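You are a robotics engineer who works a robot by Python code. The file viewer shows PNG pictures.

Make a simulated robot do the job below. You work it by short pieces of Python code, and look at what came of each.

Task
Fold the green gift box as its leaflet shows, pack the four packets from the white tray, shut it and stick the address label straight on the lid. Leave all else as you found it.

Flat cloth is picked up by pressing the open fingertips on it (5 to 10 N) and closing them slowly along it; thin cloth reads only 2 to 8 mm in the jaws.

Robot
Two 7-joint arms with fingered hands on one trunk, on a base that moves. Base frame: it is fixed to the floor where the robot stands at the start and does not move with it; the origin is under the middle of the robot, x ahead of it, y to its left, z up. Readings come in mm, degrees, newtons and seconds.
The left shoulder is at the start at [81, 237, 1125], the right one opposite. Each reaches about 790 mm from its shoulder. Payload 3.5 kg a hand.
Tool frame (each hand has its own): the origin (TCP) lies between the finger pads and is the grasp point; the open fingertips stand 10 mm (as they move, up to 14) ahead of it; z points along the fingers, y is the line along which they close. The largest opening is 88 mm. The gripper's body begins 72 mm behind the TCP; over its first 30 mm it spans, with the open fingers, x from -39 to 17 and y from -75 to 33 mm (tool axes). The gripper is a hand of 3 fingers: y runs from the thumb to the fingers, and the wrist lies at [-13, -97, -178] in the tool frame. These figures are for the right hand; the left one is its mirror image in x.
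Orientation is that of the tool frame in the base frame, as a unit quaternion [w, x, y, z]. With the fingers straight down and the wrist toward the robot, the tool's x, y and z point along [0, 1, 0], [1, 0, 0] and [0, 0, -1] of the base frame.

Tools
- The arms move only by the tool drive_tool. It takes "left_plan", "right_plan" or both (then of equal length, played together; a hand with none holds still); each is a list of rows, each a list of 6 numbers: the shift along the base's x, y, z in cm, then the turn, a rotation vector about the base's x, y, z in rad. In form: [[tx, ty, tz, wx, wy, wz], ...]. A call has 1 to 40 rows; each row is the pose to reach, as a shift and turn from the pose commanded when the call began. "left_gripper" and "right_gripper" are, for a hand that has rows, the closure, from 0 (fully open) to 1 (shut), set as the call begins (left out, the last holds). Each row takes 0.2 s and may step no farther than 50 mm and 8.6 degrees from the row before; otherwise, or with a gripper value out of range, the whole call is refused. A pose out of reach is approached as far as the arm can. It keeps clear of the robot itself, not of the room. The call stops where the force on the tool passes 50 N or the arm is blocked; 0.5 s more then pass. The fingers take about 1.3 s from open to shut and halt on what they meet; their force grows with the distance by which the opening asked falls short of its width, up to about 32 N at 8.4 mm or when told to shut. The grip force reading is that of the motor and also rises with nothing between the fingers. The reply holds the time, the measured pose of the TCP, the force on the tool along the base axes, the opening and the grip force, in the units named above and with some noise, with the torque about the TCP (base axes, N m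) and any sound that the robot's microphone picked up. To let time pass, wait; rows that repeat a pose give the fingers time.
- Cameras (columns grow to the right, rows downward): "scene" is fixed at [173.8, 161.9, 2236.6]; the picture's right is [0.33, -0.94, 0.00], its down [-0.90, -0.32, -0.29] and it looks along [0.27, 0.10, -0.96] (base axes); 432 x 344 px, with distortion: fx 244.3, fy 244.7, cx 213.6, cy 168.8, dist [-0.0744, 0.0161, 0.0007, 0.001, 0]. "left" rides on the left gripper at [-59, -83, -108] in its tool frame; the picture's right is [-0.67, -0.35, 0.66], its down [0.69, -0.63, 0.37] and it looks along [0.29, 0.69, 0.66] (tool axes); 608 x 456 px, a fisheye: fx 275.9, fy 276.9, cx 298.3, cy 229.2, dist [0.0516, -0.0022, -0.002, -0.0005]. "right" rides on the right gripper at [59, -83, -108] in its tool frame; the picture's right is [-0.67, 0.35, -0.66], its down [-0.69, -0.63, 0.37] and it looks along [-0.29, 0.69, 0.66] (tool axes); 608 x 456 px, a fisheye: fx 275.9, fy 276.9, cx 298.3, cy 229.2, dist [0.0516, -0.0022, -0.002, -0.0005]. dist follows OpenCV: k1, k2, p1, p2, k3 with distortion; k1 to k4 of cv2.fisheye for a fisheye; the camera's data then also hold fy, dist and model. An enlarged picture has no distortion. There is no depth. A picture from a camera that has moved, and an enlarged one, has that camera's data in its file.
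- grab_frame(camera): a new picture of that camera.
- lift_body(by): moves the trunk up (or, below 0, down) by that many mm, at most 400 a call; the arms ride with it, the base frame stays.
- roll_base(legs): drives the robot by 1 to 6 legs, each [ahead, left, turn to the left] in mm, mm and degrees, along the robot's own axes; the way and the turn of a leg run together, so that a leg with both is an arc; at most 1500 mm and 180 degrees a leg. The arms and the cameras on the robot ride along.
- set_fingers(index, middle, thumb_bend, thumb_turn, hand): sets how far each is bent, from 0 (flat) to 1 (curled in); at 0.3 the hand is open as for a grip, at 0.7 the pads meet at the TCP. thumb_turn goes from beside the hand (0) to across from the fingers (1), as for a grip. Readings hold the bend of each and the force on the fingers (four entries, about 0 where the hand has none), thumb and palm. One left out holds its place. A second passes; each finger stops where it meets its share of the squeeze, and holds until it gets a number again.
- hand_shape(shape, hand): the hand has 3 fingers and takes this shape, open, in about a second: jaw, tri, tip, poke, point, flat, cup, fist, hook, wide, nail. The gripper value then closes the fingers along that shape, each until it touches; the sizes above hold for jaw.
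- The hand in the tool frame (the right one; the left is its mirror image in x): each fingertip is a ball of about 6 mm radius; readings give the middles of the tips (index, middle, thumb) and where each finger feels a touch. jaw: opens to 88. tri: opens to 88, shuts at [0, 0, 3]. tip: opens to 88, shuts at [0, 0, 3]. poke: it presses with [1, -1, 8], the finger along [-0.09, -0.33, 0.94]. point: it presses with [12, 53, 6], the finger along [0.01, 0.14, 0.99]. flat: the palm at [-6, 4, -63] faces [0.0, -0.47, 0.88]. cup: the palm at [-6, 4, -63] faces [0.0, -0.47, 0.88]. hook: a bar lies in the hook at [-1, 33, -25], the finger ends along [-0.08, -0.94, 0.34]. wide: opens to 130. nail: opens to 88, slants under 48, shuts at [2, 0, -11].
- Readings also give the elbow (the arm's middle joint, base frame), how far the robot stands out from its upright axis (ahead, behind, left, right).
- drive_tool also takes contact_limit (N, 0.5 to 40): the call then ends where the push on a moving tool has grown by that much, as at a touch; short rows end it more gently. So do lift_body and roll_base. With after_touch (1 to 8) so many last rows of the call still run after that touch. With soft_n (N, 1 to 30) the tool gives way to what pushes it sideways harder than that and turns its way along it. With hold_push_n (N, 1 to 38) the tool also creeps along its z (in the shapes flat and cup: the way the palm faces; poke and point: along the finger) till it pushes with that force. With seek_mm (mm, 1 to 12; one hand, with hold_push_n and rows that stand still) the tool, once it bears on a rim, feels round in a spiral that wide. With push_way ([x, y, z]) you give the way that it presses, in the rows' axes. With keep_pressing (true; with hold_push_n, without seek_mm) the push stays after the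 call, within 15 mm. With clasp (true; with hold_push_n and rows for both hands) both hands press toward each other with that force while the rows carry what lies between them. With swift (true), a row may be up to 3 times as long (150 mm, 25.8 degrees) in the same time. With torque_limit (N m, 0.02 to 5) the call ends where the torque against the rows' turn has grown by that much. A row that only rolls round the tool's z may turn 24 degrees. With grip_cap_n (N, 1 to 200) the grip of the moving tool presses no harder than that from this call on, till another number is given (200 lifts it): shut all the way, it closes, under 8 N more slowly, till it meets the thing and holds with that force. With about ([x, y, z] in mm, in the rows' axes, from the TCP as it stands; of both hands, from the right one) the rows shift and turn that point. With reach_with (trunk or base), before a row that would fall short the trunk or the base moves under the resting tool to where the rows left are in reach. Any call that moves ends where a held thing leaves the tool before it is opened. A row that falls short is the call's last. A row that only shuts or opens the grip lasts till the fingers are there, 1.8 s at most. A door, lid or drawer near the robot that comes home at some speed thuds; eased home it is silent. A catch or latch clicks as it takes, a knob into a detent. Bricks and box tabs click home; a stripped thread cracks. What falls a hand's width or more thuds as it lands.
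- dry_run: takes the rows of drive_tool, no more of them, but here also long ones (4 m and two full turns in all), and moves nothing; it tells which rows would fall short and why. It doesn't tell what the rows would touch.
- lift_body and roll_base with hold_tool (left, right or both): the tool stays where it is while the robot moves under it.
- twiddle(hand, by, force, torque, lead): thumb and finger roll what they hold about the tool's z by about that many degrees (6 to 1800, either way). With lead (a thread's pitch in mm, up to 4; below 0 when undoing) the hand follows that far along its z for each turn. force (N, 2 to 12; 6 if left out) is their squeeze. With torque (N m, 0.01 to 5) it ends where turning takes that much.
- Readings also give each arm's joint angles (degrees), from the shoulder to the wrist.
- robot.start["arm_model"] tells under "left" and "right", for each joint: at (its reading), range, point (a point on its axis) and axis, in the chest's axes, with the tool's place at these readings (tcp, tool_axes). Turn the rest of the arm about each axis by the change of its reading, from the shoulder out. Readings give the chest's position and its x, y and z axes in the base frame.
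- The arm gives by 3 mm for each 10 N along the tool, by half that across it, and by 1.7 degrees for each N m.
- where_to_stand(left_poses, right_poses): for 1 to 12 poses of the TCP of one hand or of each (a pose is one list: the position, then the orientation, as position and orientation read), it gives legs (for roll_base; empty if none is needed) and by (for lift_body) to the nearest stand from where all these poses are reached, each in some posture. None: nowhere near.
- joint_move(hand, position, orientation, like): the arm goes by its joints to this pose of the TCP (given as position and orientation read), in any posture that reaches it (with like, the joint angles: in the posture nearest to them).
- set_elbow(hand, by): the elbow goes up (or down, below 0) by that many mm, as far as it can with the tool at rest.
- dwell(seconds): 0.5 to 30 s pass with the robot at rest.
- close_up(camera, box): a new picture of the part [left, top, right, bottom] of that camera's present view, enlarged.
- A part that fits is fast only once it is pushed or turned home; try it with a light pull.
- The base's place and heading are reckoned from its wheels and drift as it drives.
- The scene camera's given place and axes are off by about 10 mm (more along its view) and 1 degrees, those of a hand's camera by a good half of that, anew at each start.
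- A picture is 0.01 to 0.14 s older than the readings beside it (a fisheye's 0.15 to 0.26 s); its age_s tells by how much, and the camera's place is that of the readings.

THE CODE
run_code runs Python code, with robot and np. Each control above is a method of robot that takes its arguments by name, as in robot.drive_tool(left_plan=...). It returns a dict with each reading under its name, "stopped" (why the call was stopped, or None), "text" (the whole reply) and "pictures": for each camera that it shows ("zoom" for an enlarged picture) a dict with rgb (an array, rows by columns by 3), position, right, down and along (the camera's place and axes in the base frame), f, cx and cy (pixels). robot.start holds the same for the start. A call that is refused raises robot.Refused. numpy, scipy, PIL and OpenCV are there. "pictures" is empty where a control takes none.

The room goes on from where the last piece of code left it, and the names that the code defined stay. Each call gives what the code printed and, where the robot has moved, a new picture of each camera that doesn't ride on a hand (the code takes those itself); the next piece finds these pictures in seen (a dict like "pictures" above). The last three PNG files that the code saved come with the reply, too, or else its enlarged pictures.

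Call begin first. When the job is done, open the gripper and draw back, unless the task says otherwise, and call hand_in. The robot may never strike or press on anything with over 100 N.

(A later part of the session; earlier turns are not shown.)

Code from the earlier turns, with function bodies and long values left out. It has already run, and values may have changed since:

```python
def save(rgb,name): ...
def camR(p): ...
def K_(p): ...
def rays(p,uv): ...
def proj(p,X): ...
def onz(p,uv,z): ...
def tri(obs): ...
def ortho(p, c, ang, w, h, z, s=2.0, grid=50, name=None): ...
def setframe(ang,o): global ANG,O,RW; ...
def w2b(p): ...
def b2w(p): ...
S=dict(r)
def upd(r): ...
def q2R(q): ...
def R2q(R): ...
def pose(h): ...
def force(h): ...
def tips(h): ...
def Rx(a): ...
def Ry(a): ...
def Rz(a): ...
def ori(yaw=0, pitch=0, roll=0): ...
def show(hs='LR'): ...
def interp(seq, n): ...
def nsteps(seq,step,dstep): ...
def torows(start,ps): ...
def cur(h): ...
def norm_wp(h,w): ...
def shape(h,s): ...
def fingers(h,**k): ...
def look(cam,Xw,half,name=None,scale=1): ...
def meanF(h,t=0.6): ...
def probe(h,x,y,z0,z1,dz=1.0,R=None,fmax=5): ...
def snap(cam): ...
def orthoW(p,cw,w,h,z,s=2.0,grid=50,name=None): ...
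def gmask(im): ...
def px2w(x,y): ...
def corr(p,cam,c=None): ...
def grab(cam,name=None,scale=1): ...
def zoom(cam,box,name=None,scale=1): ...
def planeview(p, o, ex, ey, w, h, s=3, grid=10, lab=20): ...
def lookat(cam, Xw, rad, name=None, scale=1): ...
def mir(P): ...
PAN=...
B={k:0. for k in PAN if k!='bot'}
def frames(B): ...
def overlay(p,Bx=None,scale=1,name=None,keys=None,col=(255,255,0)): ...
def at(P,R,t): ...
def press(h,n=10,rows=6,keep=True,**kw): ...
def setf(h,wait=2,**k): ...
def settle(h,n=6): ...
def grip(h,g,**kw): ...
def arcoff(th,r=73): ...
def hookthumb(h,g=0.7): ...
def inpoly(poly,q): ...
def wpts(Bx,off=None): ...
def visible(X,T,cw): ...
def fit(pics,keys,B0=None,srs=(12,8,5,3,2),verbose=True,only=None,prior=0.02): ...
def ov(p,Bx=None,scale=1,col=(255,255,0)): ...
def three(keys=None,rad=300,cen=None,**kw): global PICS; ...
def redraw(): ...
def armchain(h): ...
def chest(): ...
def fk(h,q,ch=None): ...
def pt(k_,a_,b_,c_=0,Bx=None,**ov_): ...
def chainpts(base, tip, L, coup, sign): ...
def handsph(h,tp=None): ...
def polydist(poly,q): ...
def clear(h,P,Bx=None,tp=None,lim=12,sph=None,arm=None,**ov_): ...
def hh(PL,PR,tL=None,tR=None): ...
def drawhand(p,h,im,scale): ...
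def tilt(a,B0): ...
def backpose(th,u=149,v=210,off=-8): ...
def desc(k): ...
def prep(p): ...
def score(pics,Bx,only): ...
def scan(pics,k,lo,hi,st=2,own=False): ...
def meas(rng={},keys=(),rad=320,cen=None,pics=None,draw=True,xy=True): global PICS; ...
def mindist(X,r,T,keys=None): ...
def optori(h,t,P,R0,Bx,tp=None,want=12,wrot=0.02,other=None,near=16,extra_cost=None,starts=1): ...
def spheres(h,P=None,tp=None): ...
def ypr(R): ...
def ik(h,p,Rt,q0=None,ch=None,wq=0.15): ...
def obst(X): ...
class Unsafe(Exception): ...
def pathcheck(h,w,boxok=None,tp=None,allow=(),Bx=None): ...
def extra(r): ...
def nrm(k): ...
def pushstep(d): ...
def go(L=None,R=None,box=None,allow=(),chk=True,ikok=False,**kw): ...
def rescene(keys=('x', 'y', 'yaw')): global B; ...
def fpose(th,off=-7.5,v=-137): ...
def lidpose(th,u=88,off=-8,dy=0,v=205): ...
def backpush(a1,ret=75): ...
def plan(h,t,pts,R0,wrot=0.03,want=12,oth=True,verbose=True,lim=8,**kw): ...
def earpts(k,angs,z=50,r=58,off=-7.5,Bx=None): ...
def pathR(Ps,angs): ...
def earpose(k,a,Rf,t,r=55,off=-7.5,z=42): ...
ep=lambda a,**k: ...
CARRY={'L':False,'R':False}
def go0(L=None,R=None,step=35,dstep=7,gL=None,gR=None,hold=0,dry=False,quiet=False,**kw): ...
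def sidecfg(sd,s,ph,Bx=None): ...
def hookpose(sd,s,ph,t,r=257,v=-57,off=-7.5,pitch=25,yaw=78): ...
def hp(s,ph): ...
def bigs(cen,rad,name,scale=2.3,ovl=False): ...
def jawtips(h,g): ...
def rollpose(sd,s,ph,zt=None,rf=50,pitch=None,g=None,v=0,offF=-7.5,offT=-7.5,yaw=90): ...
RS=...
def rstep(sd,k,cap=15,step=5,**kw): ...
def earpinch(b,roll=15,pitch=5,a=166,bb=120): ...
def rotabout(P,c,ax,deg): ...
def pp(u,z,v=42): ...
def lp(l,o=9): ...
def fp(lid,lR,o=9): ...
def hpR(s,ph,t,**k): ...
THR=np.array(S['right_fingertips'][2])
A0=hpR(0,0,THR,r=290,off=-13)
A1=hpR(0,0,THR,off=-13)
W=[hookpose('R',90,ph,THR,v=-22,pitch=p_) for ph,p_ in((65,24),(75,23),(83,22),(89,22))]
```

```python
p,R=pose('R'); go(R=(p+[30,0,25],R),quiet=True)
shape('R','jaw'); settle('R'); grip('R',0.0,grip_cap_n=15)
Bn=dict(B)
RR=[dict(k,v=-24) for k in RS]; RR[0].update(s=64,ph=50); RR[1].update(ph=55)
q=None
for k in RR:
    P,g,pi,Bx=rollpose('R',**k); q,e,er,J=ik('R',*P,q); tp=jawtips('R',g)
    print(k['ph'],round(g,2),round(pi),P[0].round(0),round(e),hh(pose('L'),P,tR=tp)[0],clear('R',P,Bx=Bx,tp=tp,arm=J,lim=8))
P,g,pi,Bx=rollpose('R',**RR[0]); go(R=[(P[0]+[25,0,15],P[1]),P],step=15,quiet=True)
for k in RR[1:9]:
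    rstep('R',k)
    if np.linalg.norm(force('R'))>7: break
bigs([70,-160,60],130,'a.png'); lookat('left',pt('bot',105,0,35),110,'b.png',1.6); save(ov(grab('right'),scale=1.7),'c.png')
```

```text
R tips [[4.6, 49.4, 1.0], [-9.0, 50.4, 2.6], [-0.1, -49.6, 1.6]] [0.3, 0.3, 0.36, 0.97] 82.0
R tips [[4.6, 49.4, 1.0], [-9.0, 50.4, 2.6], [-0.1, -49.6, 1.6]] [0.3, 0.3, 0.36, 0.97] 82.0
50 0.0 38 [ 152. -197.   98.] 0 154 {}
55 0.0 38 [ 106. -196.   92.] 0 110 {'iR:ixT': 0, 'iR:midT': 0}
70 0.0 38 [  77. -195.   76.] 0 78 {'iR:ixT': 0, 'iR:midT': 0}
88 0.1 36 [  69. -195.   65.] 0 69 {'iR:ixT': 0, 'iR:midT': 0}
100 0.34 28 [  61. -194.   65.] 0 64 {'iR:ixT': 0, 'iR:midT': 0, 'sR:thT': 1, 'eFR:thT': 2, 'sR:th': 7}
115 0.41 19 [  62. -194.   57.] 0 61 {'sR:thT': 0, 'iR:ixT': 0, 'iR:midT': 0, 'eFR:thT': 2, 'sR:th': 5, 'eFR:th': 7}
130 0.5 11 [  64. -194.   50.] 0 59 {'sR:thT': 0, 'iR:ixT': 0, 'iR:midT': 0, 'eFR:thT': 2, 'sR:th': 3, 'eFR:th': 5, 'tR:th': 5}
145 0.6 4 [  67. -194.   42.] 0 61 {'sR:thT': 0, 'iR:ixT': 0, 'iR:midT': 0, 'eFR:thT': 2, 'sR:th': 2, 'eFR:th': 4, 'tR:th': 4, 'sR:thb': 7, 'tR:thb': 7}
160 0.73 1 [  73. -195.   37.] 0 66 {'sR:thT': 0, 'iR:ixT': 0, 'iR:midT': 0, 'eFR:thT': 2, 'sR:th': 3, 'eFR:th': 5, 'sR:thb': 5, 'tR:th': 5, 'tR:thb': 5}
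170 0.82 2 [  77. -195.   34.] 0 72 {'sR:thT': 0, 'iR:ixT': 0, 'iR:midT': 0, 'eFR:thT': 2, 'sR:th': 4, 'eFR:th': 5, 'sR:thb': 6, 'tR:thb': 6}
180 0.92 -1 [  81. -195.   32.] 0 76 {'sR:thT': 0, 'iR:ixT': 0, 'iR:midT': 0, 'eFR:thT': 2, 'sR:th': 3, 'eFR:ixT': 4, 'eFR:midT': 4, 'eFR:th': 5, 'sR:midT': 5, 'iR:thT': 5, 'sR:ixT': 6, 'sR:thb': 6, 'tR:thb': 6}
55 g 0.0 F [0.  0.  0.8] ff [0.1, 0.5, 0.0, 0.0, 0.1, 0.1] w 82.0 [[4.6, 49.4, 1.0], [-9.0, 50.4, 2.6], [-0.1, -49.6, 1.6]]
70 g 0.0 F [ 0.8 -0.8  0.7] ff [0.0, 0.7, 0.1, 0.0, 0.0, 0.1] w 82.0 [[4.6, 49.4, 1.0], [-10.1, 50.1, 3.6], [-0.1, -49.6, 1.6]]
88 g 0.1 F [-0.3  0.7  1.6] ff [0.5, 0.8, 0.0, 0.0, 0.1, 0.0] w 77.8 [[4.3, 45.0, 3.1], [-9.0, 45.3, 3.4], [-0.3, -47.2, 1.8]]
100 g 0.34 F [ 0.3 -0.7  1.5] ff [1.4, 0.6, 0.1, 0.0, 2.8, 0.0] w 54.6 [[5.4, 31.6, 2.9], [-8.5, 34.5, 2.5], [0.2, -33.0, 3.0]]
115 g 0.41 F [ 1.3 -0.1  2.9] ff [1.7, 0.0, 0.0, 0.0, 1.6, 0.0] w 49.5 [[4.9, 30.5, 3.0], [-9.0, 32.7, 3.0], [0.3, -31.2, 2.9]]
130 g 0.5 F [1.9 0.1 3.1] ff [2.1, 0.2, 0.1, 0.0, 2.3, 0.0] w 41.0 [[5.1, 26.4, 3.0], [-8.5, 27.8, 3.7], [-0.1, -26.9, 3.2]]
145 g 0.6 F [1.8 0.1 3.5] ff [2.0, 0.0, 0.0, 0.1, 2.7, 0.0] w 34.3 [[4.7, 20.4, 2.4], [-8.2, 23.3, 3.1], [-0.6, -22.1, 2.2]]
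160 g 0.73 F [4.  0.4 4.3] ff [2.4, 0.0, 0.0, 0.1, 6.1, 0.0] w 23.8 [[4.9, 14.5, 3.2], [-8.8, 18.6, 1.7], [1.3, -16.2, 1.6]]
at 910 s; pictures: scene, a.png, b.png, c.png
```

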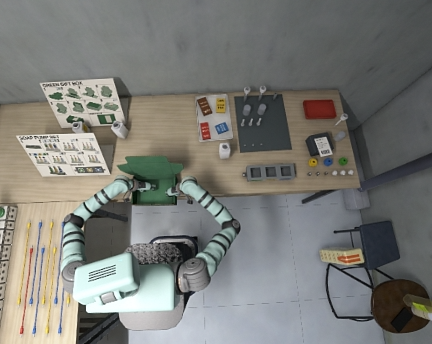

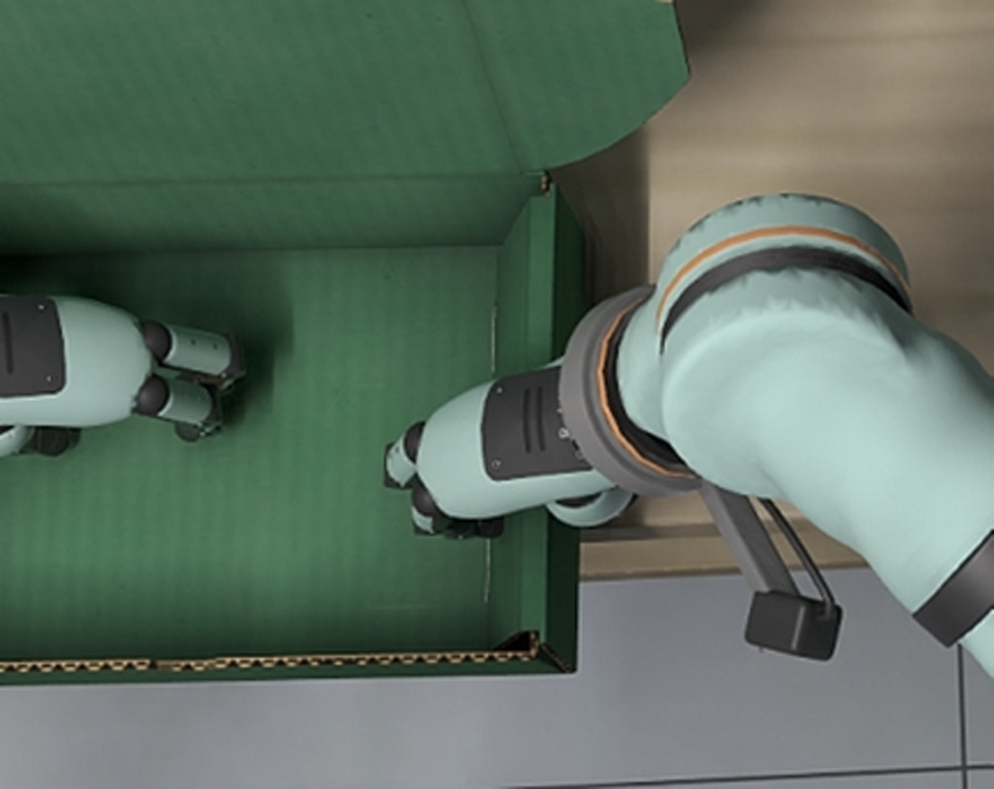

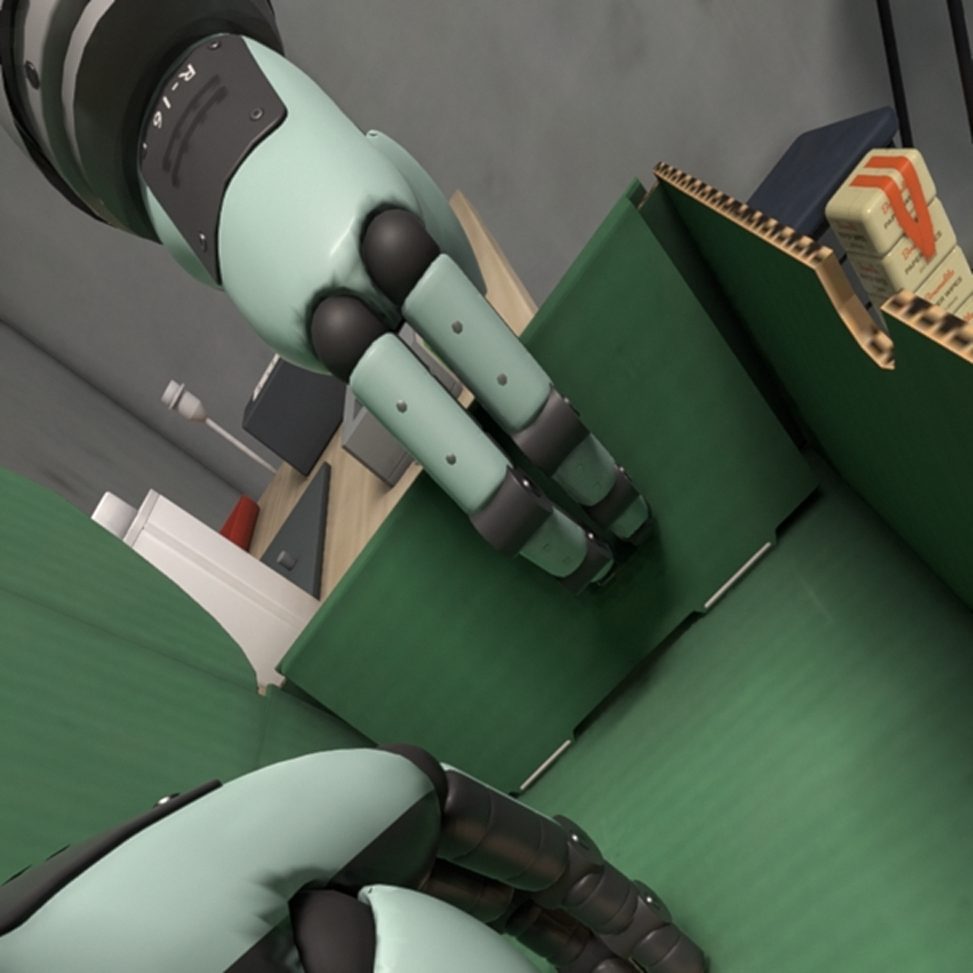

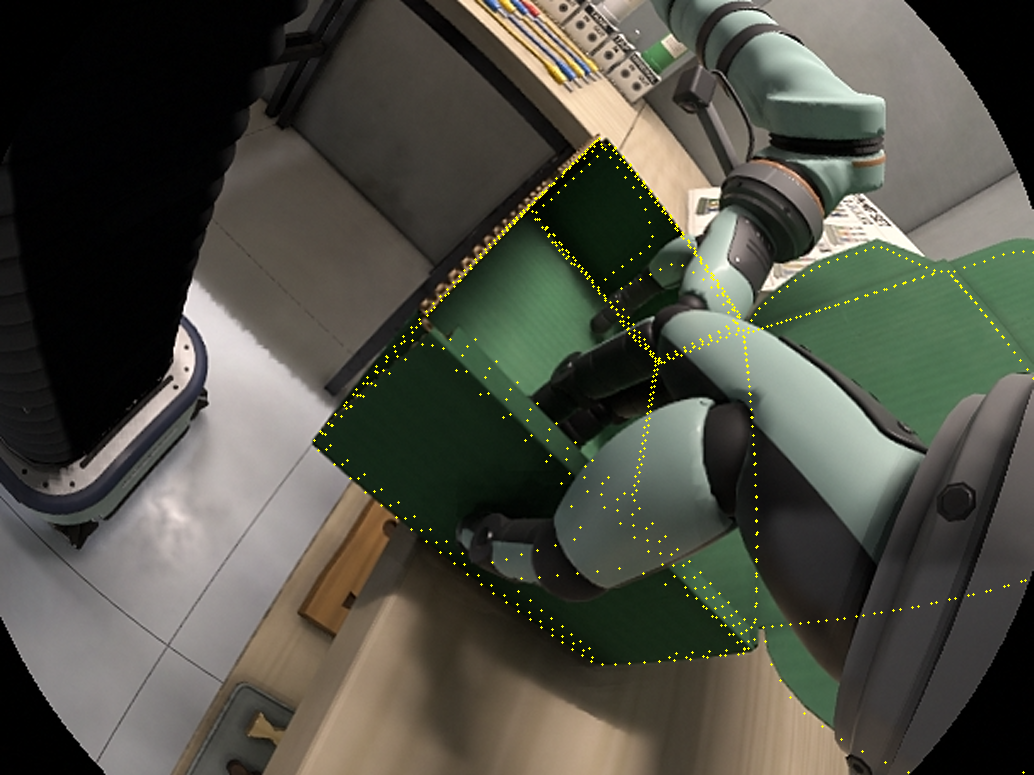

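```python
Bn['x']+=2.5
for k in RR[8:11]:
    r=rstep('R',k)
    if np.linalg.norm(force('R'))>9: break
r=go(R=(None,None),gR=1.0,hold=6,box=True,grip_cap_n=22); print(S['right_fingertips'])
lookat('left',pt('bot',105,0,35),110,'b.png',1.6); lookat('right',pt('sR',191,-74,0),30,'a.png',1.5)
```

```text
160 g 0.73 F [-0.2  0.9  2.9] ff [3.0, 0.3, 0.0, 0.0, 2.7, 0.0] w 22.4 [[5.2, 16.8, 3.1], [-8.6, 17.8, 2.5], [-0.1, -15.5, 2.4]]
170 g 0.82 F [-4.7 -0.1  7.3] ff [12.8, 4.5, 0.0, 0.1, 10.3, 0.0] w 20.9 [[5.2, 16.8, 3.1], [-8.6, 16.6, 2.5], [-0.3, -12.9, 0.8]]
180 g 0.92 F [-10.1  -0.9  10.3] ff [15.5, 6.7, 0.0, 0.0, 9.0, 0.1] w 21.3 [[6.9, 16.9, 3.0], [-8.6, 16.6, 2.5], [-0.5, -11.7, 1.3]]
R p [  78.9 -195.8   35.5] y [-1.    0.03 -0.02] z [ 0.02  0.   -1.  ] F [-9.  -3.3 10.8] w 20.3 gf 22.3 ff [18.6, 8.3, 0.0, 0.1, 15.1, 0.0] el [ 367. -397.  177.] q [ 40  42 -38 102 105 -87 -17]
[[3.6, 15.7, 3.3], [-10.2, 16.5, 3.2], [-0.5, -11.7, 1.3]]
at 916 s; pictures: scene, b.png, a.png
```

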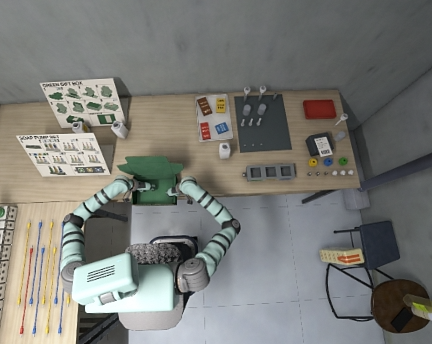

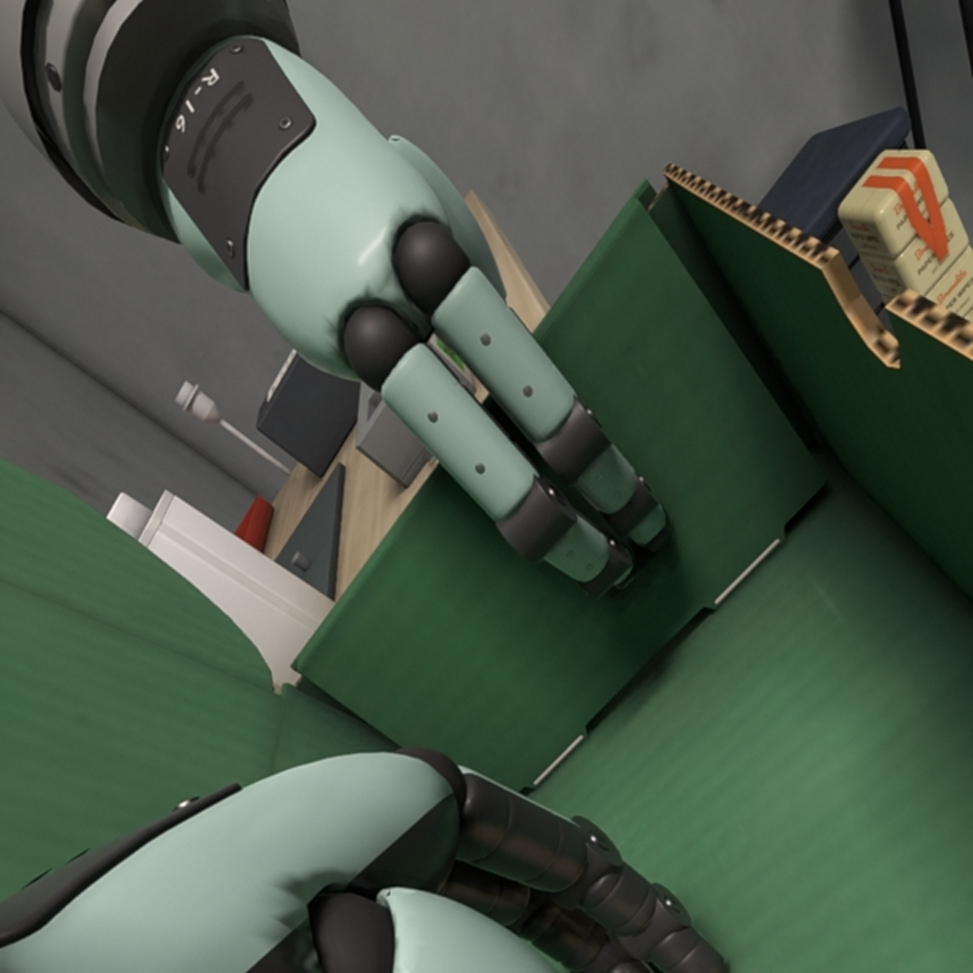

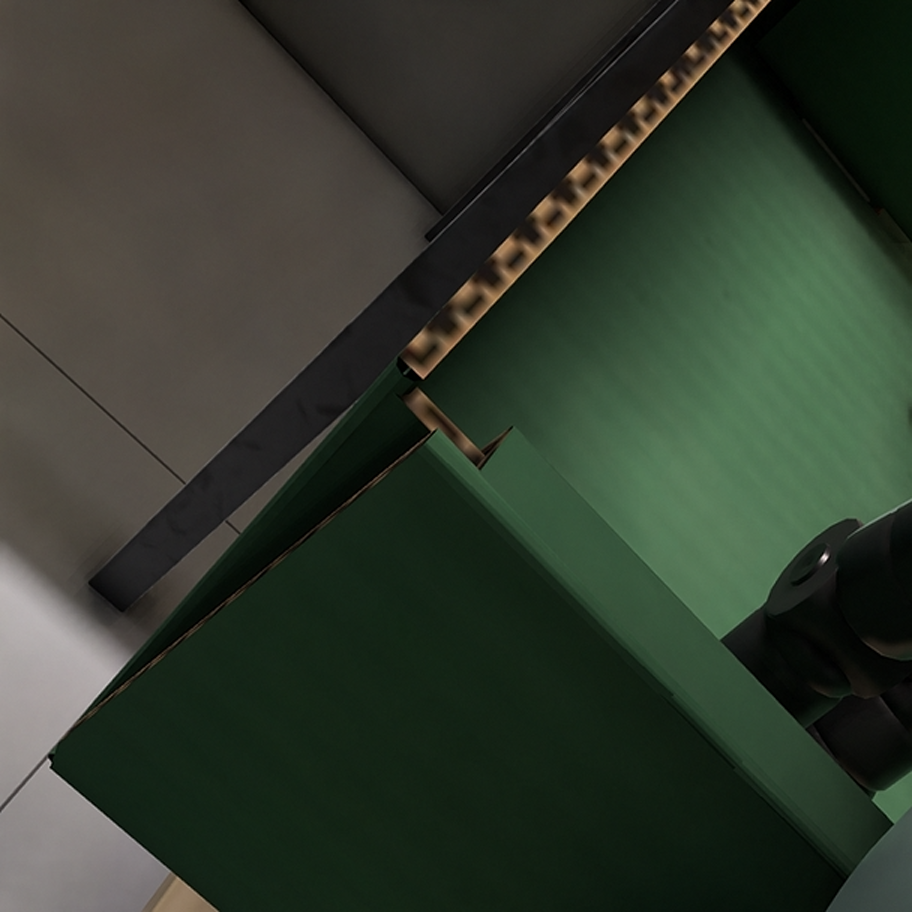

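```python
p,R=pose('R')
for dz,du in ((1,0),(3,0.5),(5,1),(7,1)):
    r=go(R=(p+[du,0,dz],R),gR=1.0,hold=4,box=True,grip_cap_n=28,step=1.5,quiet=True); print(dz,force('R').round(1),S['right_finger forces'],S['right_fingertips'],S['right_grip_width'])
    if 'click' in r['text'] or S['right_grip_width']<10: break
lookat('left',pt('bot',105,0,35),110,'b.png',1.6); lookat('right',pt('sR',191,-74,0),30,'a.png',1.5)
```

```text
1 [ 3.3 -2.8  0.3] [14.1, 4.4, 0.0, 0.0, 22.2, 0.0] [[4.8, 7.3, 2.5], [-10.6, 8.5, 1.2], [-1.2, -8.1, 2.0]] 10.2
3 [ 0.5 -1.5 -0.4] [14.7, 5.1, 0.1, 0.1, 21.1, 0.1] [[4.8, 7.3, 2.5], [-10.6, 8.5, 1.2], [-1.2, -8.1, 2.0]] 10.1
5 [ 0.5  0.4 -2.4] [14.9, 5.1, 0.1, 0.0, 20.8, 0.0] [[4.8, 7.3, 2.5], [-10.6, 8.5, 1.2], [-1.2, -8.1, 2.0]] 10.0
7 [ 0.9 -0.1 -3.3] [15.1, 4.5, 0.0, 0.0, 20.6, 0.0] [[6.3, 8.4, 1.5], [-9.3, 9.1, 0.6], [0.0, -8.3, 1.4]] 9.8
at 923 s; pictures: scene, b.png, a.png
```

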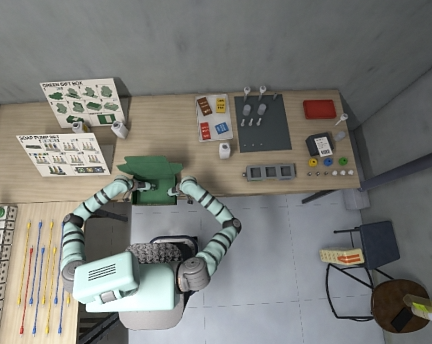

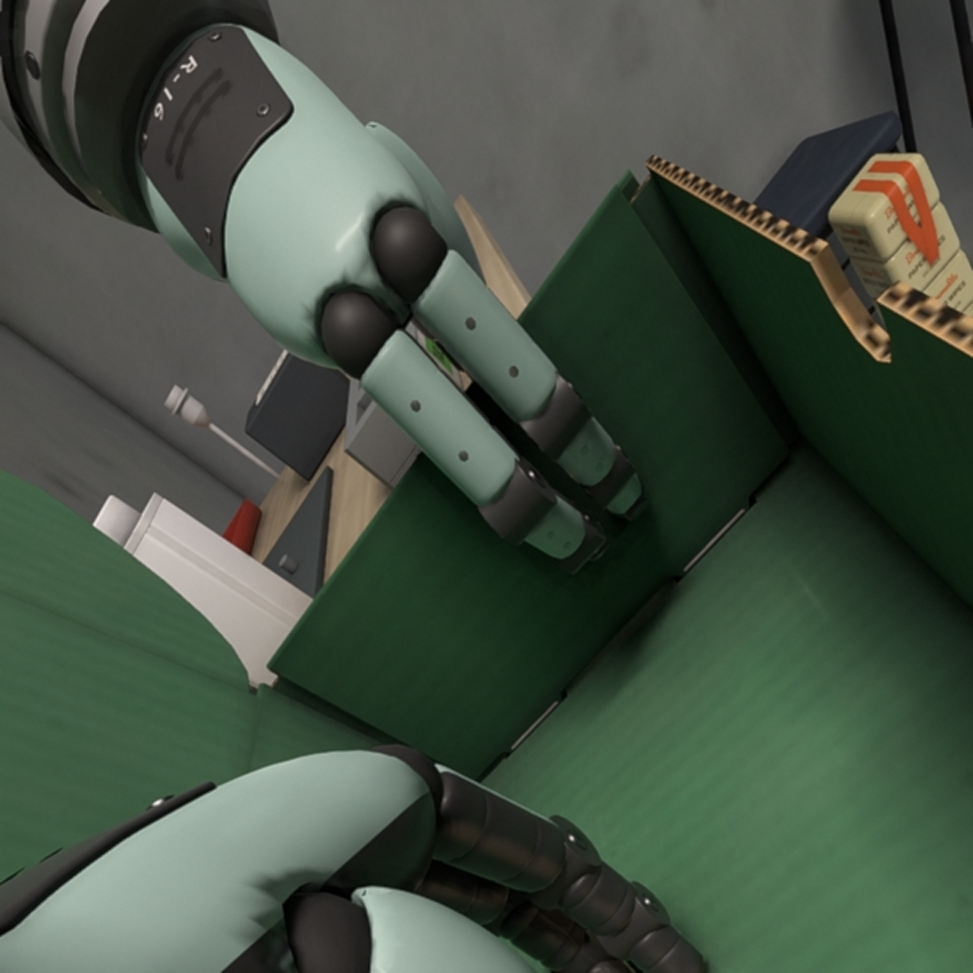

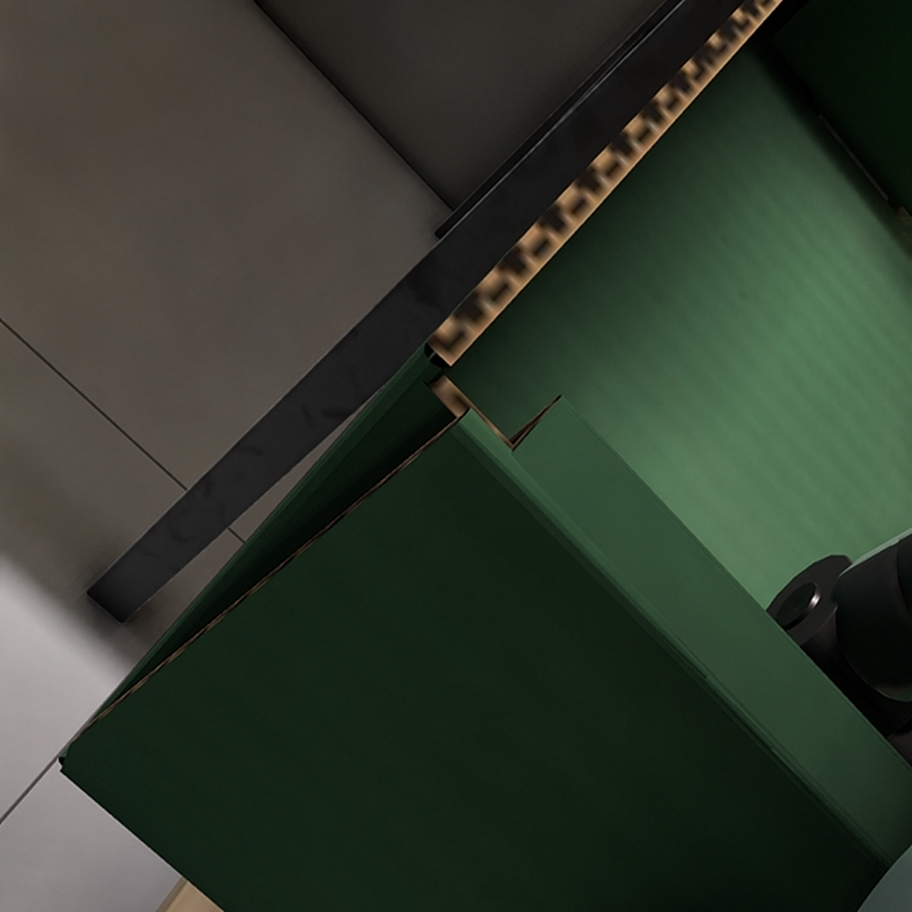

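```python
p,R=pose('R')
for dz in (-4,-7,-10,-13):
    r=go(R=(p+[1,0,dz],R),gR=1.0,hold=3,box=True,grip_cap_n=28,step=2,quiet=True); print(dz,force('R').round(1),S['right_finger forces'],S['right_fingertips'],S['right_grip_width'])
    if 'click' in r['text'] or force('R')[2]>14: break
lookat('left',pt('bot',105,0,35),110,'b.png',1.6)
```

```text
-4 [-5.   0.3  2. ] [19.9, 5.9, 0.0, 0.0, 20.5, 0.1] [[4.4, 9.2, 2.1], [-8.2, 10.0, 1.3], [-0.3, -7.4, 0.3]] 9.8
-7 [-4.3  0.1  5.8] [20.5, 5.9, 0.0, 0.0, 22.6, 0.1] [[3.4, 7.6, 1.4], [-8.7, 9.6, 1.3], [-0.3, -7.4, 0.3]] 10.3
-10 [-2.4 -0.7 14.2] [20.2, 4.8, 0.1, 0.0, 23.2, 0.0] [[3.4, 7.6, 1.4], [-10.3, 7.7, 0.9], [-1.4, -7.2, 0.6]] 10.4
at 928 s; pictures: scene, b.png
```

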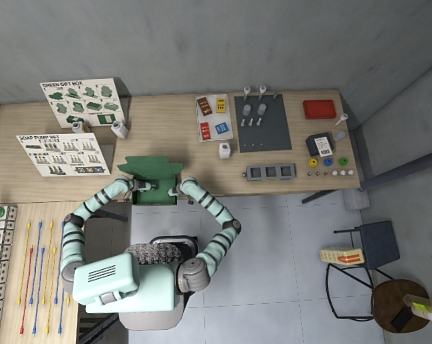

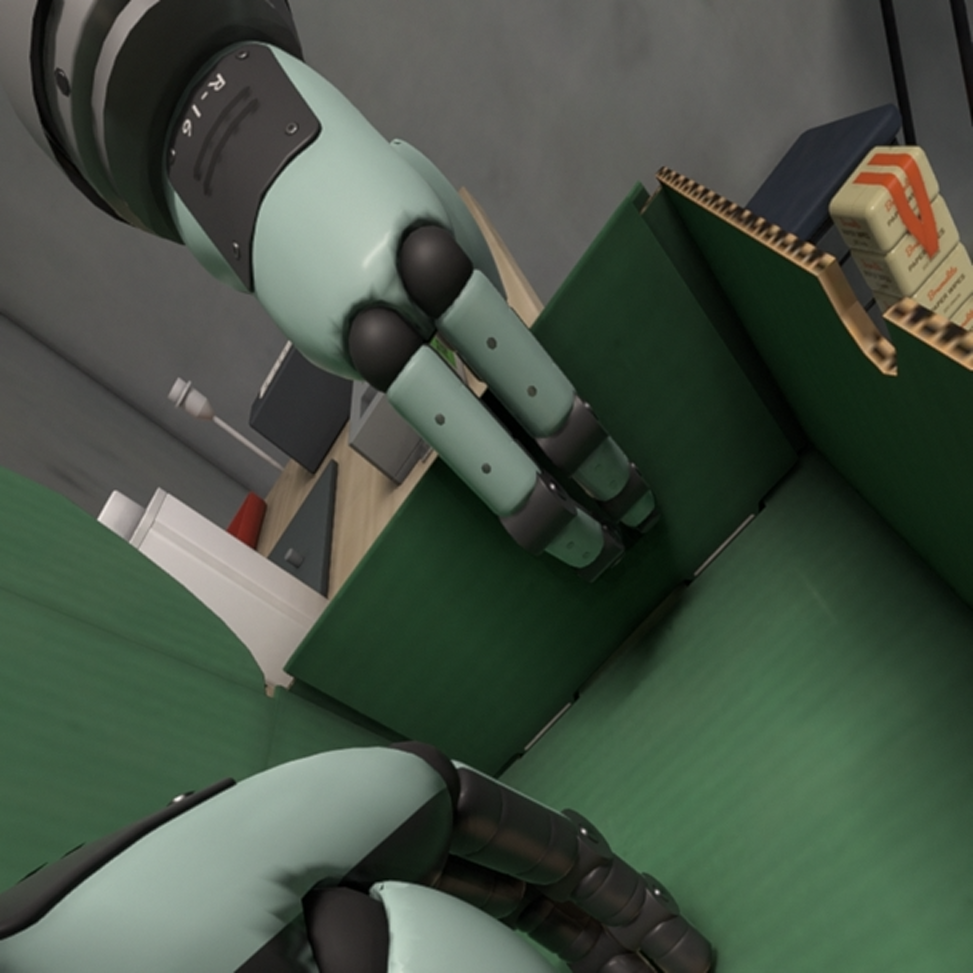

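```python
p,R=pose('R'); go(R=(p+[-0.5,0,3],R),hold=3,box=True,step=2,grip_cap_n=15)
B.update(sR=90.5,tR=60,iR=120)
pL,RL=pose('L'); go(L=(pL+[0,0,10],RL),box=True,step=4,hold=1,quiet=True)
go(L=(pL+[15,0,100],RL),gL=0.8,box=['bot'],step=20,hold=2,quiet=True); show()
meas({},['b','f','lid','sR'],rad=250,draw=False)
tpL=jawtips('L',0.8); tFL=tpL[:2].mean(0)
for v,yaw,roll,pitch in ((42,75,10,27),(42,80,10,27),(45,85,12,25),(40,75,0,27)):
    RpL=Rz(B['yaw'])@Rx(roll)@Rz(-B['yaw'])@ori(-yaw+B['yaw'],pitch)
    P=at(pt('bot',113.5,v,82),RpL,tFL); q,e,er,J=ik('L',*P,None)
    print(q.round(),round(e),J[3].round(),{k:v_ for k,v_ in clear('L',P,tp=tpL,arm=J,lim=25).items() if k.split(':')[0] not in('sR','tR','iR','eBR','eFR')},hh(P,pose('R')))
print(tips('R'))
```

```text
R p [  81.9 -195.1   35.8] y [-1.    0.03 -0.02] z [ 0.02  0.   -1.  ] F [-2.3  0.1  4.9] w 11.2 gf 15.0 ff [10.7, 1.7, 0.0, 0.1, 10.5, 0.0] el [ 371. -397.  182.] q [ 40  43 -38 102 104 -87 -17]
L p [ -56.  -153.8  112.4] y [0.99 0.14 0.01] z [ 0.01  0.   -1.  ] F [ 0.9 -0.3 -0.1] w 18.1 gf 0.0 ff [0.0, 0.0, 0.0, 0.0, 0.1, 0.0] el [-396. -309.  258.] q [ 64  40 -53  97 104 -75   0]
R p [  82.5 -196.2   34.2] y [-1.    0.03 -0.02] z [ 0.02  0.   -1.  ] F [-1.3  0.1  5.6] w 11.9 gf 15.0 ff [11.0, 1.0, 0.1, 0.1, 10.6, 0.1] el [ 374. -397.  181.] q [ 40  43 -38 103 104 -87 -17]
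{'x': -31.9, 'y': -165.4, 'yaw': -1.9, 'b': 83.5, 'f': 88.9, 'lid': -2.8, 'sR': 89.2} n 1285 med 0.81
[ 49.  21. -48.  87.  81. -40. -25.] 0 [-330. -344.  161.] {} (22, np.str_('ix'), np.str_('palm'))
[ 50.  20. -47.  84.  91. -45. -35.] 0 [-323. -339.  164.] {} (22, np.str_('ix'), np.str_('palm'))
[ 53.  19. -46.  80.  96. -51. -40.] 0 [-315. -332.  172.] {} (24, np.str_('ix'), np.str_('palm'))
[ 52.  21. -48.  84.  89. -46. -20.] 0 [-324. -334.  170.] {} (26, np.str_('thb'), np.str_('mid'))
[[  74.84 -202.07   32.83]
 [  73.05 -186.32   32.16]
 [  90.59 -196.47   32.96]]
at 932 s; pictures: scene, 1302_zoom.png
```

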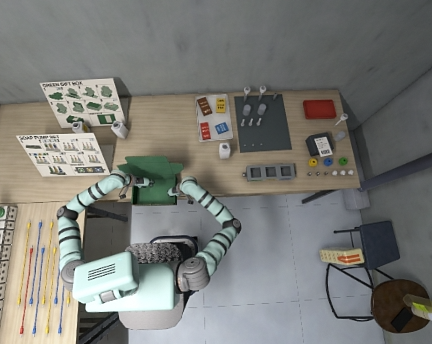

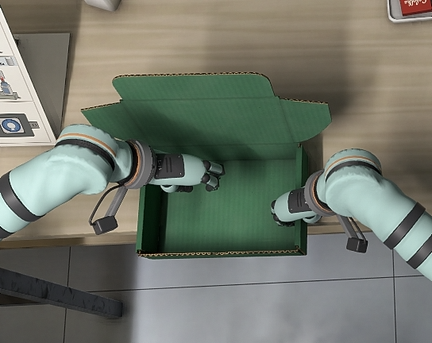

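```python
p,R=pose('R'); go(R=(p+[0,0,1],R),hold=3,box=True,step=2,quiet=True); print(force('R'))
RpL=Rz(B['yaw'])@Rx(5)@Rz(-B['yaw'])@ori(-85+B['yaw'],25)
def ppL(u,z,v=38): return at(pt('bot',u,v,z),RpL,tFL)
wp=[ppL(40,115,30),ppL(114,98)]
print([hh(w,pose('R')) for w in wp])
go(L=wp,step=20,hold=2); print(tips('L'))
tl=tips('L')[:2].mean(0); want=pt('bot',114,38,0)
go(R=(None,None),gR=0.9,hold=4,box=True,grip_cap_n=5,quiet=True)
go(R=(None,None),gR=1.0,hold=4,box=True,grip_cap_n=5); print(S['right_fingertips'])
p,R=pose('L'); p=p+[want[0]-tl[0],0,0]
go(L=(p+[0,0,-22],R),box=True,step=3,contact_limit=4,quiet=True)
p,R=pose('L'); print(tips('L'))
for dz in (2,4,6,7.5,9,10.5):
    r=go(L=(p+[0,0,-dz],R),box=True,step=2,hold=3,quiet=True); print(dz,force('L').round(1),S['left_finger forces'],tips('L')[:2].round(1).tolist(),force('R').round(1),S['right_finger forces'])
    if force('L')[2]>25 or 'click' in r['text']: break
lookat('right',pt('sR',191,-74,0),30,'a.png',1.5); lookat('left',pt('bot',111,30,10),55,'b.png',1.5)
```

```text
[-2.62 -0.31  9.6 ]
[(47, np.str_('ixT'), np.str_('mid')), (21, np.str_('ix'), np.str_('palm'))]
L p [  67.9 -134.2   93.4] y [0.9  0.   0.43] z [ 0.43  0.1  -0.9 ] F [-0.6  0.9  0.3] w 17.7 gf 0.1 ff [0.1, 0.0, 0.0, 0.1, 0.0, 0.0] el [-316. -326.  182.] q [ 54  20 -45  81 101 -56 -32]
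[[  82.09 -139.1    96.25]
 [  81.57 -124.72   98.14]
 [  54.51 -133.73   83.41]]
R p [  81.6 -194.2   36.4] y [-1.    0.03 -0.02] z [ 0.02  0.   -1.  ] F [-0.7  0.4  2.9] w 9.1 gf 4.9 ff [3.6, 0.3, 0.0, 0.0, 3.7, 0.0] el [ 370. -394.  182.] q [ 40  43 -38 103 104 -87 -16]
[[5.0, 8.8, 3.2], [-9.1, 10.6, 1.8], [-0.5, -8.9, 1.9]]
  > heard: click, click
  > stopped in row 7 (left hand): the force on the tool changed by as much as was asked; the commanded pose now lies on the row's line, as far along as the tool got
[[  84.57 -138.17   81.98]
 [  81.92 -123.96   83.56]
 [  54.91 -133.08   68.8 ]]
2 [-0.3  1.3  4.8] [0.3, 4.7, 0.0, 0.0, 0.0, 0.0] [[82.9, -138.3, 81.5], [82.2, -124.7, 83.2]] [ 0.2  0.  -0.8] [3.3, 0.1, 0.0, 0.0, 4.0, 0.0]
4 [-1.5  0.5  7.2] [1.6, 5.7, 0.0, 0.0, 0.0, 0.1] [[85.8, -138.9, 81.4], [84.1, -125.6, 83.3]] [0.3 0.7 0.4] [3.1, 0.1, 0.0, 0.0, 3.9, 0.0]
6 [-0.6  1.6 12.7] [0.2, 11.9, 0.1, 0.0, 0.1, 0.0] [[84.0, -139.6, 83.2], [82.1, -125.0, 84.2]] [1.9 1.6 0.1] [3.0, 0.1, 0.1, 0.0, 3.9, 0.1]
7.5 [ 0.7 -1.7 27.1] [2.8, 23.8, 0.0, 0.0, 0.0, 0.1] [[85.4, -138.4, 80.1], [84.3, -124.4, 83.1]] [1.8 2.4 0. ] [2.7, 0.0, 0.0, 0.0, 3.8, 0.0]
at 946 s; pictures: scene, a.png, b.png
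```

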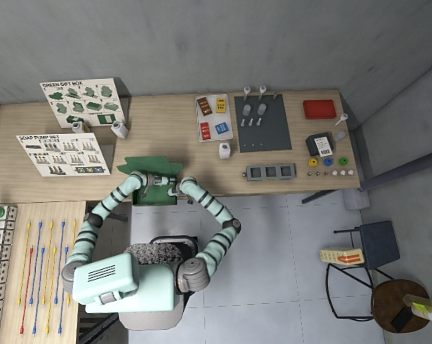

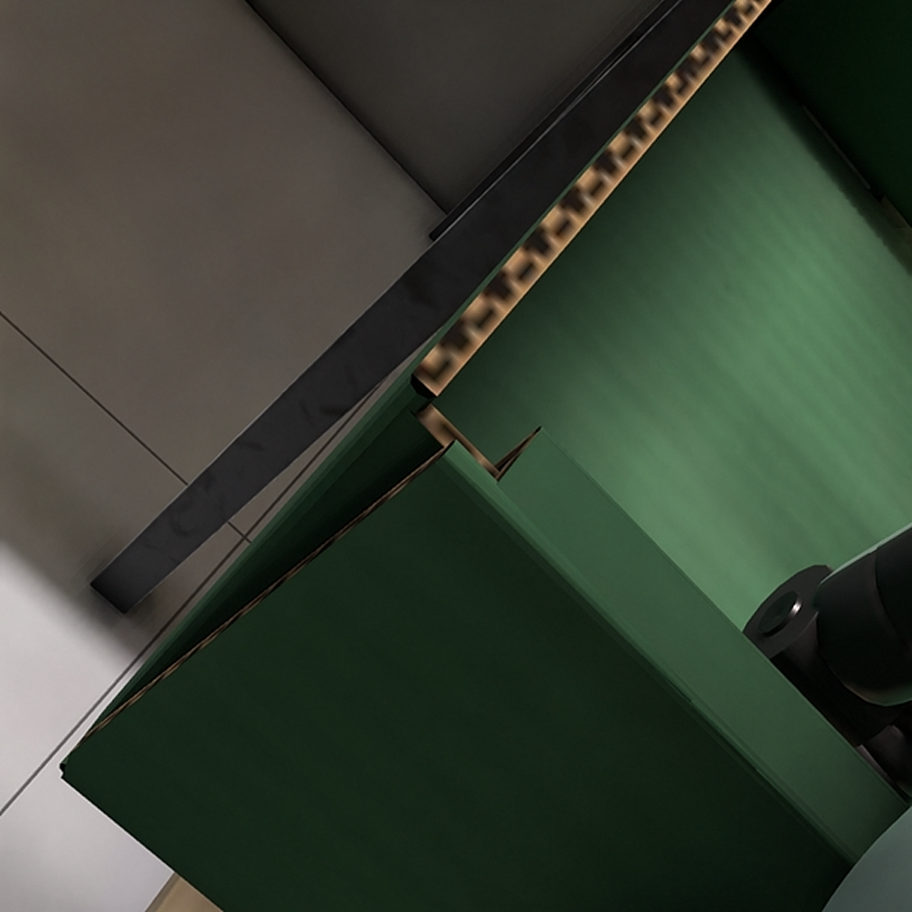

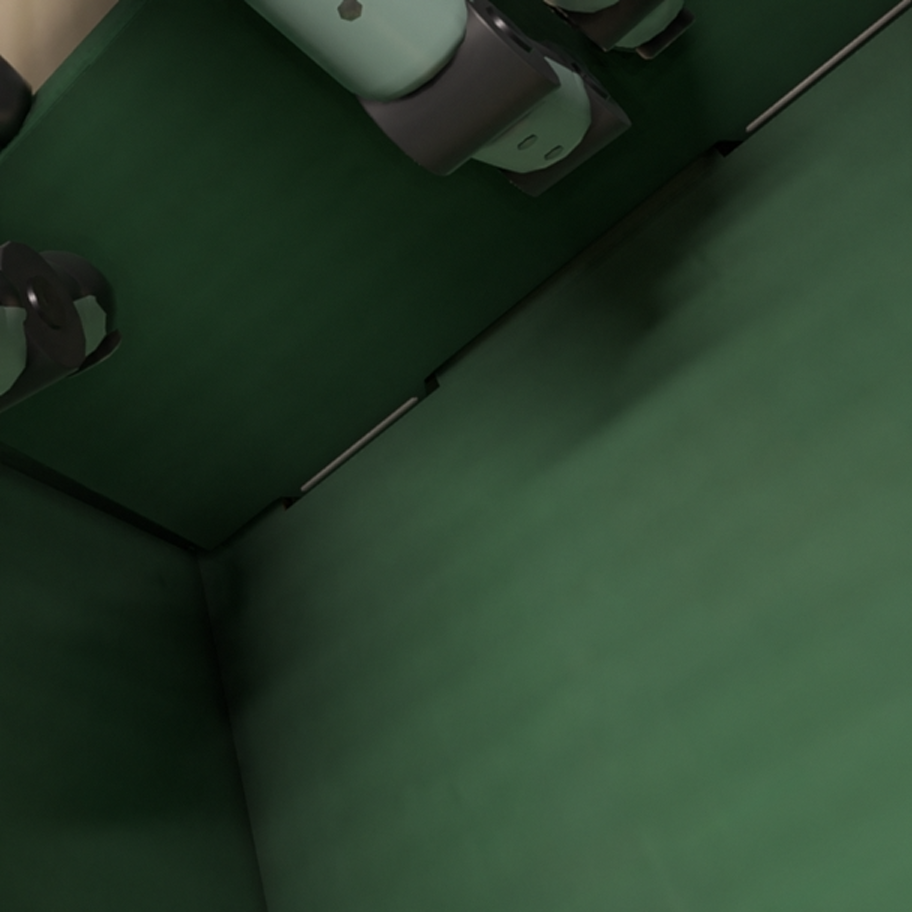

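```python
p,R=pose('L')
go(L=(p+[0,0,20],R),box=True,step=4,hold=1,quiet=True)
go(R=(None,None),gR=0.7,hold=5,box=True,grip_cap_n=10); 
B.update(sR=90,tR=85,iR=95,tL=85,iL=95)
lookat('left',pt('bot',111,0,30),90,'b.png',1.5)
RhL=ori(-90+B['yaw'],0)
go(L=[ppL(40,120,25),(pt('bot',-114,-24,115),RhL)],gL=0.65,step=20,hold=1)
meas({},['b','f','lid','sR','sL'],rad=250,draw=False)
bigs(pt('bot',0,0,40),220,'c.png')
```

```text
R p [  83.9 -195.5   36.3] y [-1.    0.03 -0.03] z [ 0.03  0.   -1.  ] F [0.2 0.3 0.3] w 24.4 gf 0.1 ff [0.0, 0.0, 0.0, 0.0, 0.0, 0.0] el [ 373. -395.  183.] q [ 40  43 -38 103 105 -87 -16]
L p [-147.6 -186.3  116.2] y [ 1.   -0.03  0.  ] z [ 0.  0. -1.] F [-0.1  0.9 -0.5] w 29.7 gf 0.1 ff [0.0, 0.1, 0.1, 0.0, 0.1, 0.0] el [-471. -349.  266.] q [ 56  54 -48 106 118 -80 -15]
{'x': -31.5, 'y': -166.8, 'yaw': -0.8, 'b': 84.8, 'f': 88.5, 'lid': -4.4, 'sR': 88.3, 'sL': 89.0} n 1271 med 0.81
at 954 s; pictures: scene, b.png, c.png
```

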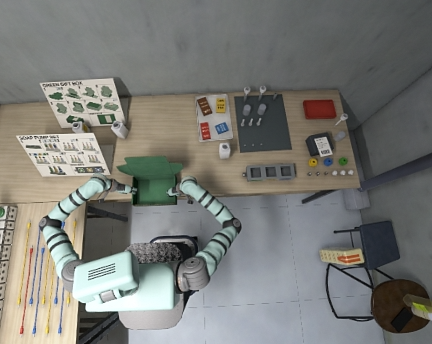

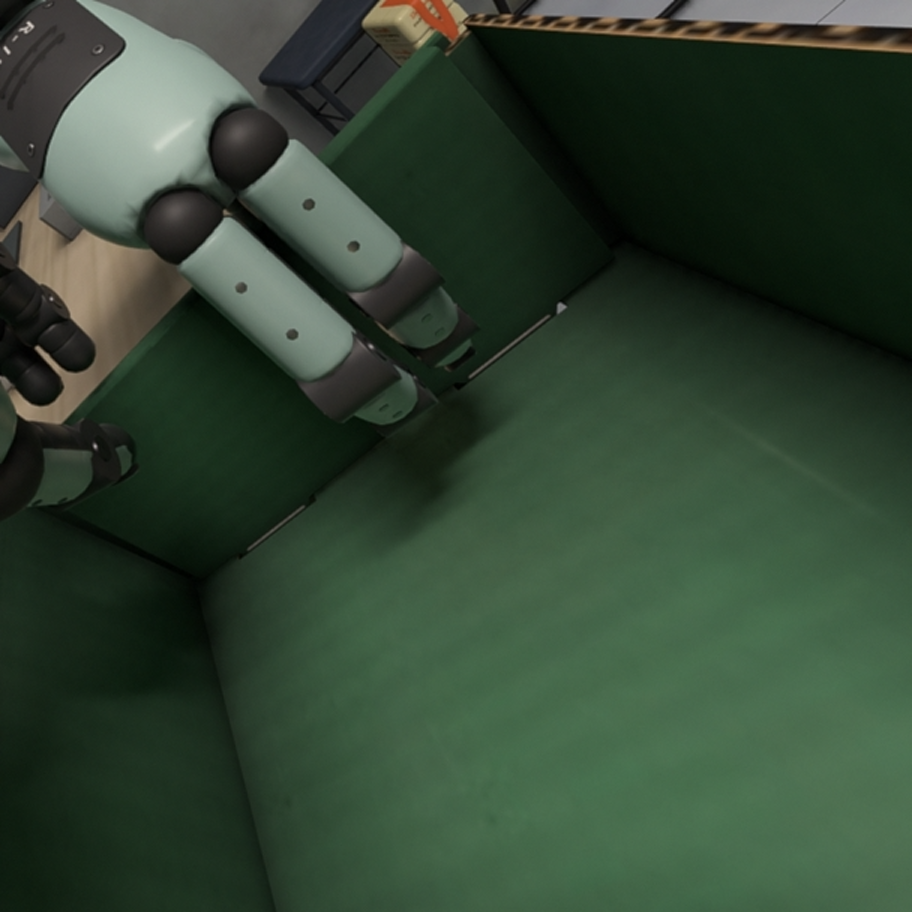

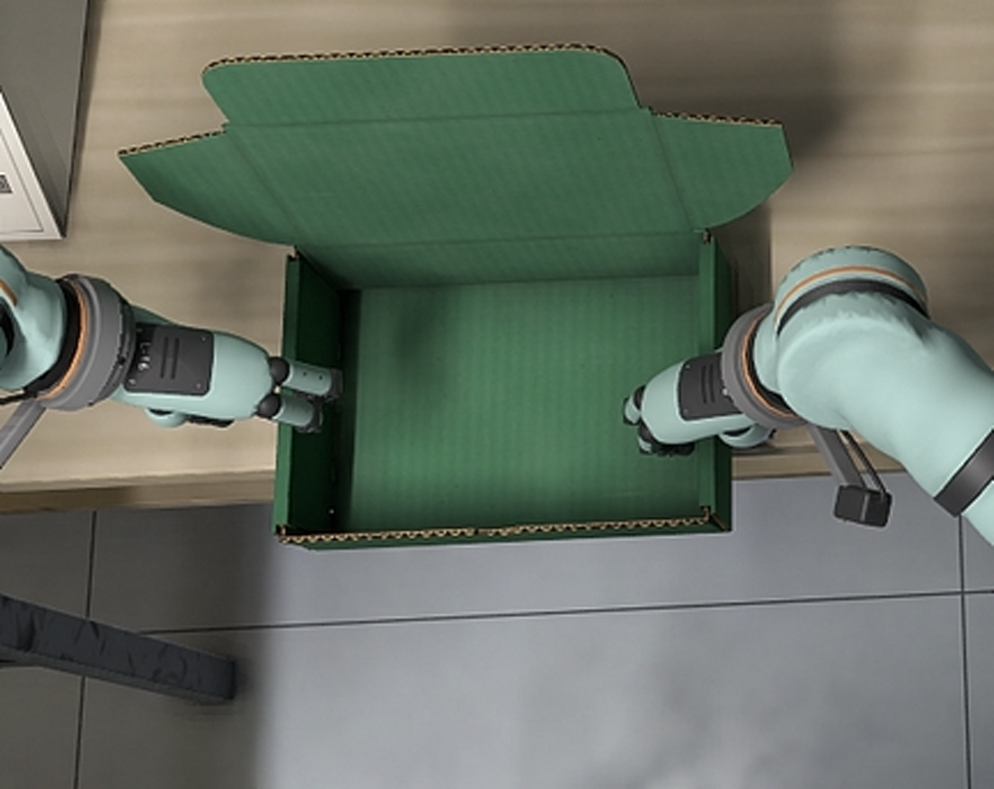

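```python
go(L=(pt('bot',-114.3,-24,38),RhL),box=['sL','iL','tL','eFL','eBL'],step=15,hold=1,quiet=True)
go(L=(None,None),R=(None,None),gL=1.0,gR=1.0,hold=8,box=True,grip_cap_n=12)
pL,RL=pose('L'); pR,RR_=pose('R'); d=np.array([52,88,0.])
Bm={**B,'x':B['x']+d[0],'y':B['y']+d[1]}
for h,P in (('L',(pL+d,RL)),('R',(pR+d,RR_))):
    q,e,er,J=ik(h,*P,None); print(round(e),{k:v for k,v in clear(h,P,Bm,arm=J,lim=30).items() if k.split(':')[0] not in PAN})
CARRY.update(L=True,R=True)
go(L=(pL+d,RL),R=(pR+d,RR_),box=True,step=10,hold=2); CARRY.update(L=False,R=False)
B.update(Bm)
go(L=(None,None),R=(None,None),gL=0.65,gR=0.65,hold=5,box=True,quiet=True)
meas({'y':(-90,-70,1)},['b','f','lid'],rad=250,draw=False)
pL,RL=pose('L'); pR,RR_=pose('R')
go(L=(pL+[0,-10,85],RL),R=(pR+[0,-10,85],RR_),box=['sL','iL','tL','eFL','eBL','sR','iR','tR','eFR','eBR'],step=20,hold=1)
bigs([320,290,10],230,'a.png')
```

```text
L p [-147.7 -187.9   40.4] y [ 1.   -0.03  0.  ] z [ 0.  0. -1.] F [-0.1 -1.1  0.1] w 4.8 gf 11.6 ff [6.9, 4.9, 0.0, 0.0, 12.2, 0.1] el [-460. -366.  222.] q [ 48  49 -50 101 110 -75 -23]
R p [  83.4 -195.5   36.2] y [-1.    0.03 -0.02] z [ 0.02  0.   -1.  ] F [ 0.2  0.1 -0.3] w 5.0 gf 11.7 ff [7.3, 3.7, 0.1, 0.0, 11.4, 0.1] el [ 373. -395.  183.] q [ 40  43 -38 103 105 -87 -16]
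0 {}
0 {'table:ixT': 27, 'table:midT': 27, 'table:thT': 28}
L p [ -94.8 -101.1   41.1] y [ 1.   -0.03  0.  ] z [ 0.  0. -1.] F [ 2.5  0.2 -0.1] w 4.7 gf 12.5 ff [7.9, 5.4, 0.1, 0.1, 11.1, 0.1] el [-373. -313.  230.] q [ 60  34 -51  74 114 -79 -31]
R p [ 135.  -106.8   37.5] y [-1.    0.03 -0.03] z [ 0.03 -0.   -1.  ] F [-2.   0.2 -0.3] w 4.9 gf 12.0 ff [8.1, 4.6, 0.0, 0.1, 10.9, 0.0] el [ 350. -359.  204.] q [ 49  41 -36  77 114 -92 -32]
 scan y -78.0 263.7 med 213.4
{'x': 20.4, 'y': -78.1, 'yaw': -0.7, 'b': 86.4, 'f': 86.8, 'lid': -6.0} n 1224 med 0.73
L p [ -97.7 -109.7  125.4] y [ 1.   -0.03  0.  ] z [ 0.  0. -1.] F [0.4 0.5 0. ] w 30.5 gf 0.1 ff [0.0, 0.0, 0.0, 0.1, 0.1, 0.0] el [-393. -301.  272.] q [ 66  40 -50  82 120 -84 -20]
R p [ 135.8 -113.4  122.2] y [-1.    0.03 -0.03] z [ 0.03 -0.   -1.  ] F [-0.4  0.4  0.1] w 28.3 gf 0.1 ff [0.0, 0.0, 0.1, 0.0, 0.0, 0.1] el [ 374. -351.  248.] q [ 55  48 -36  86 123 -98 -21]
at 966 s; pictures: scene, a.png
```

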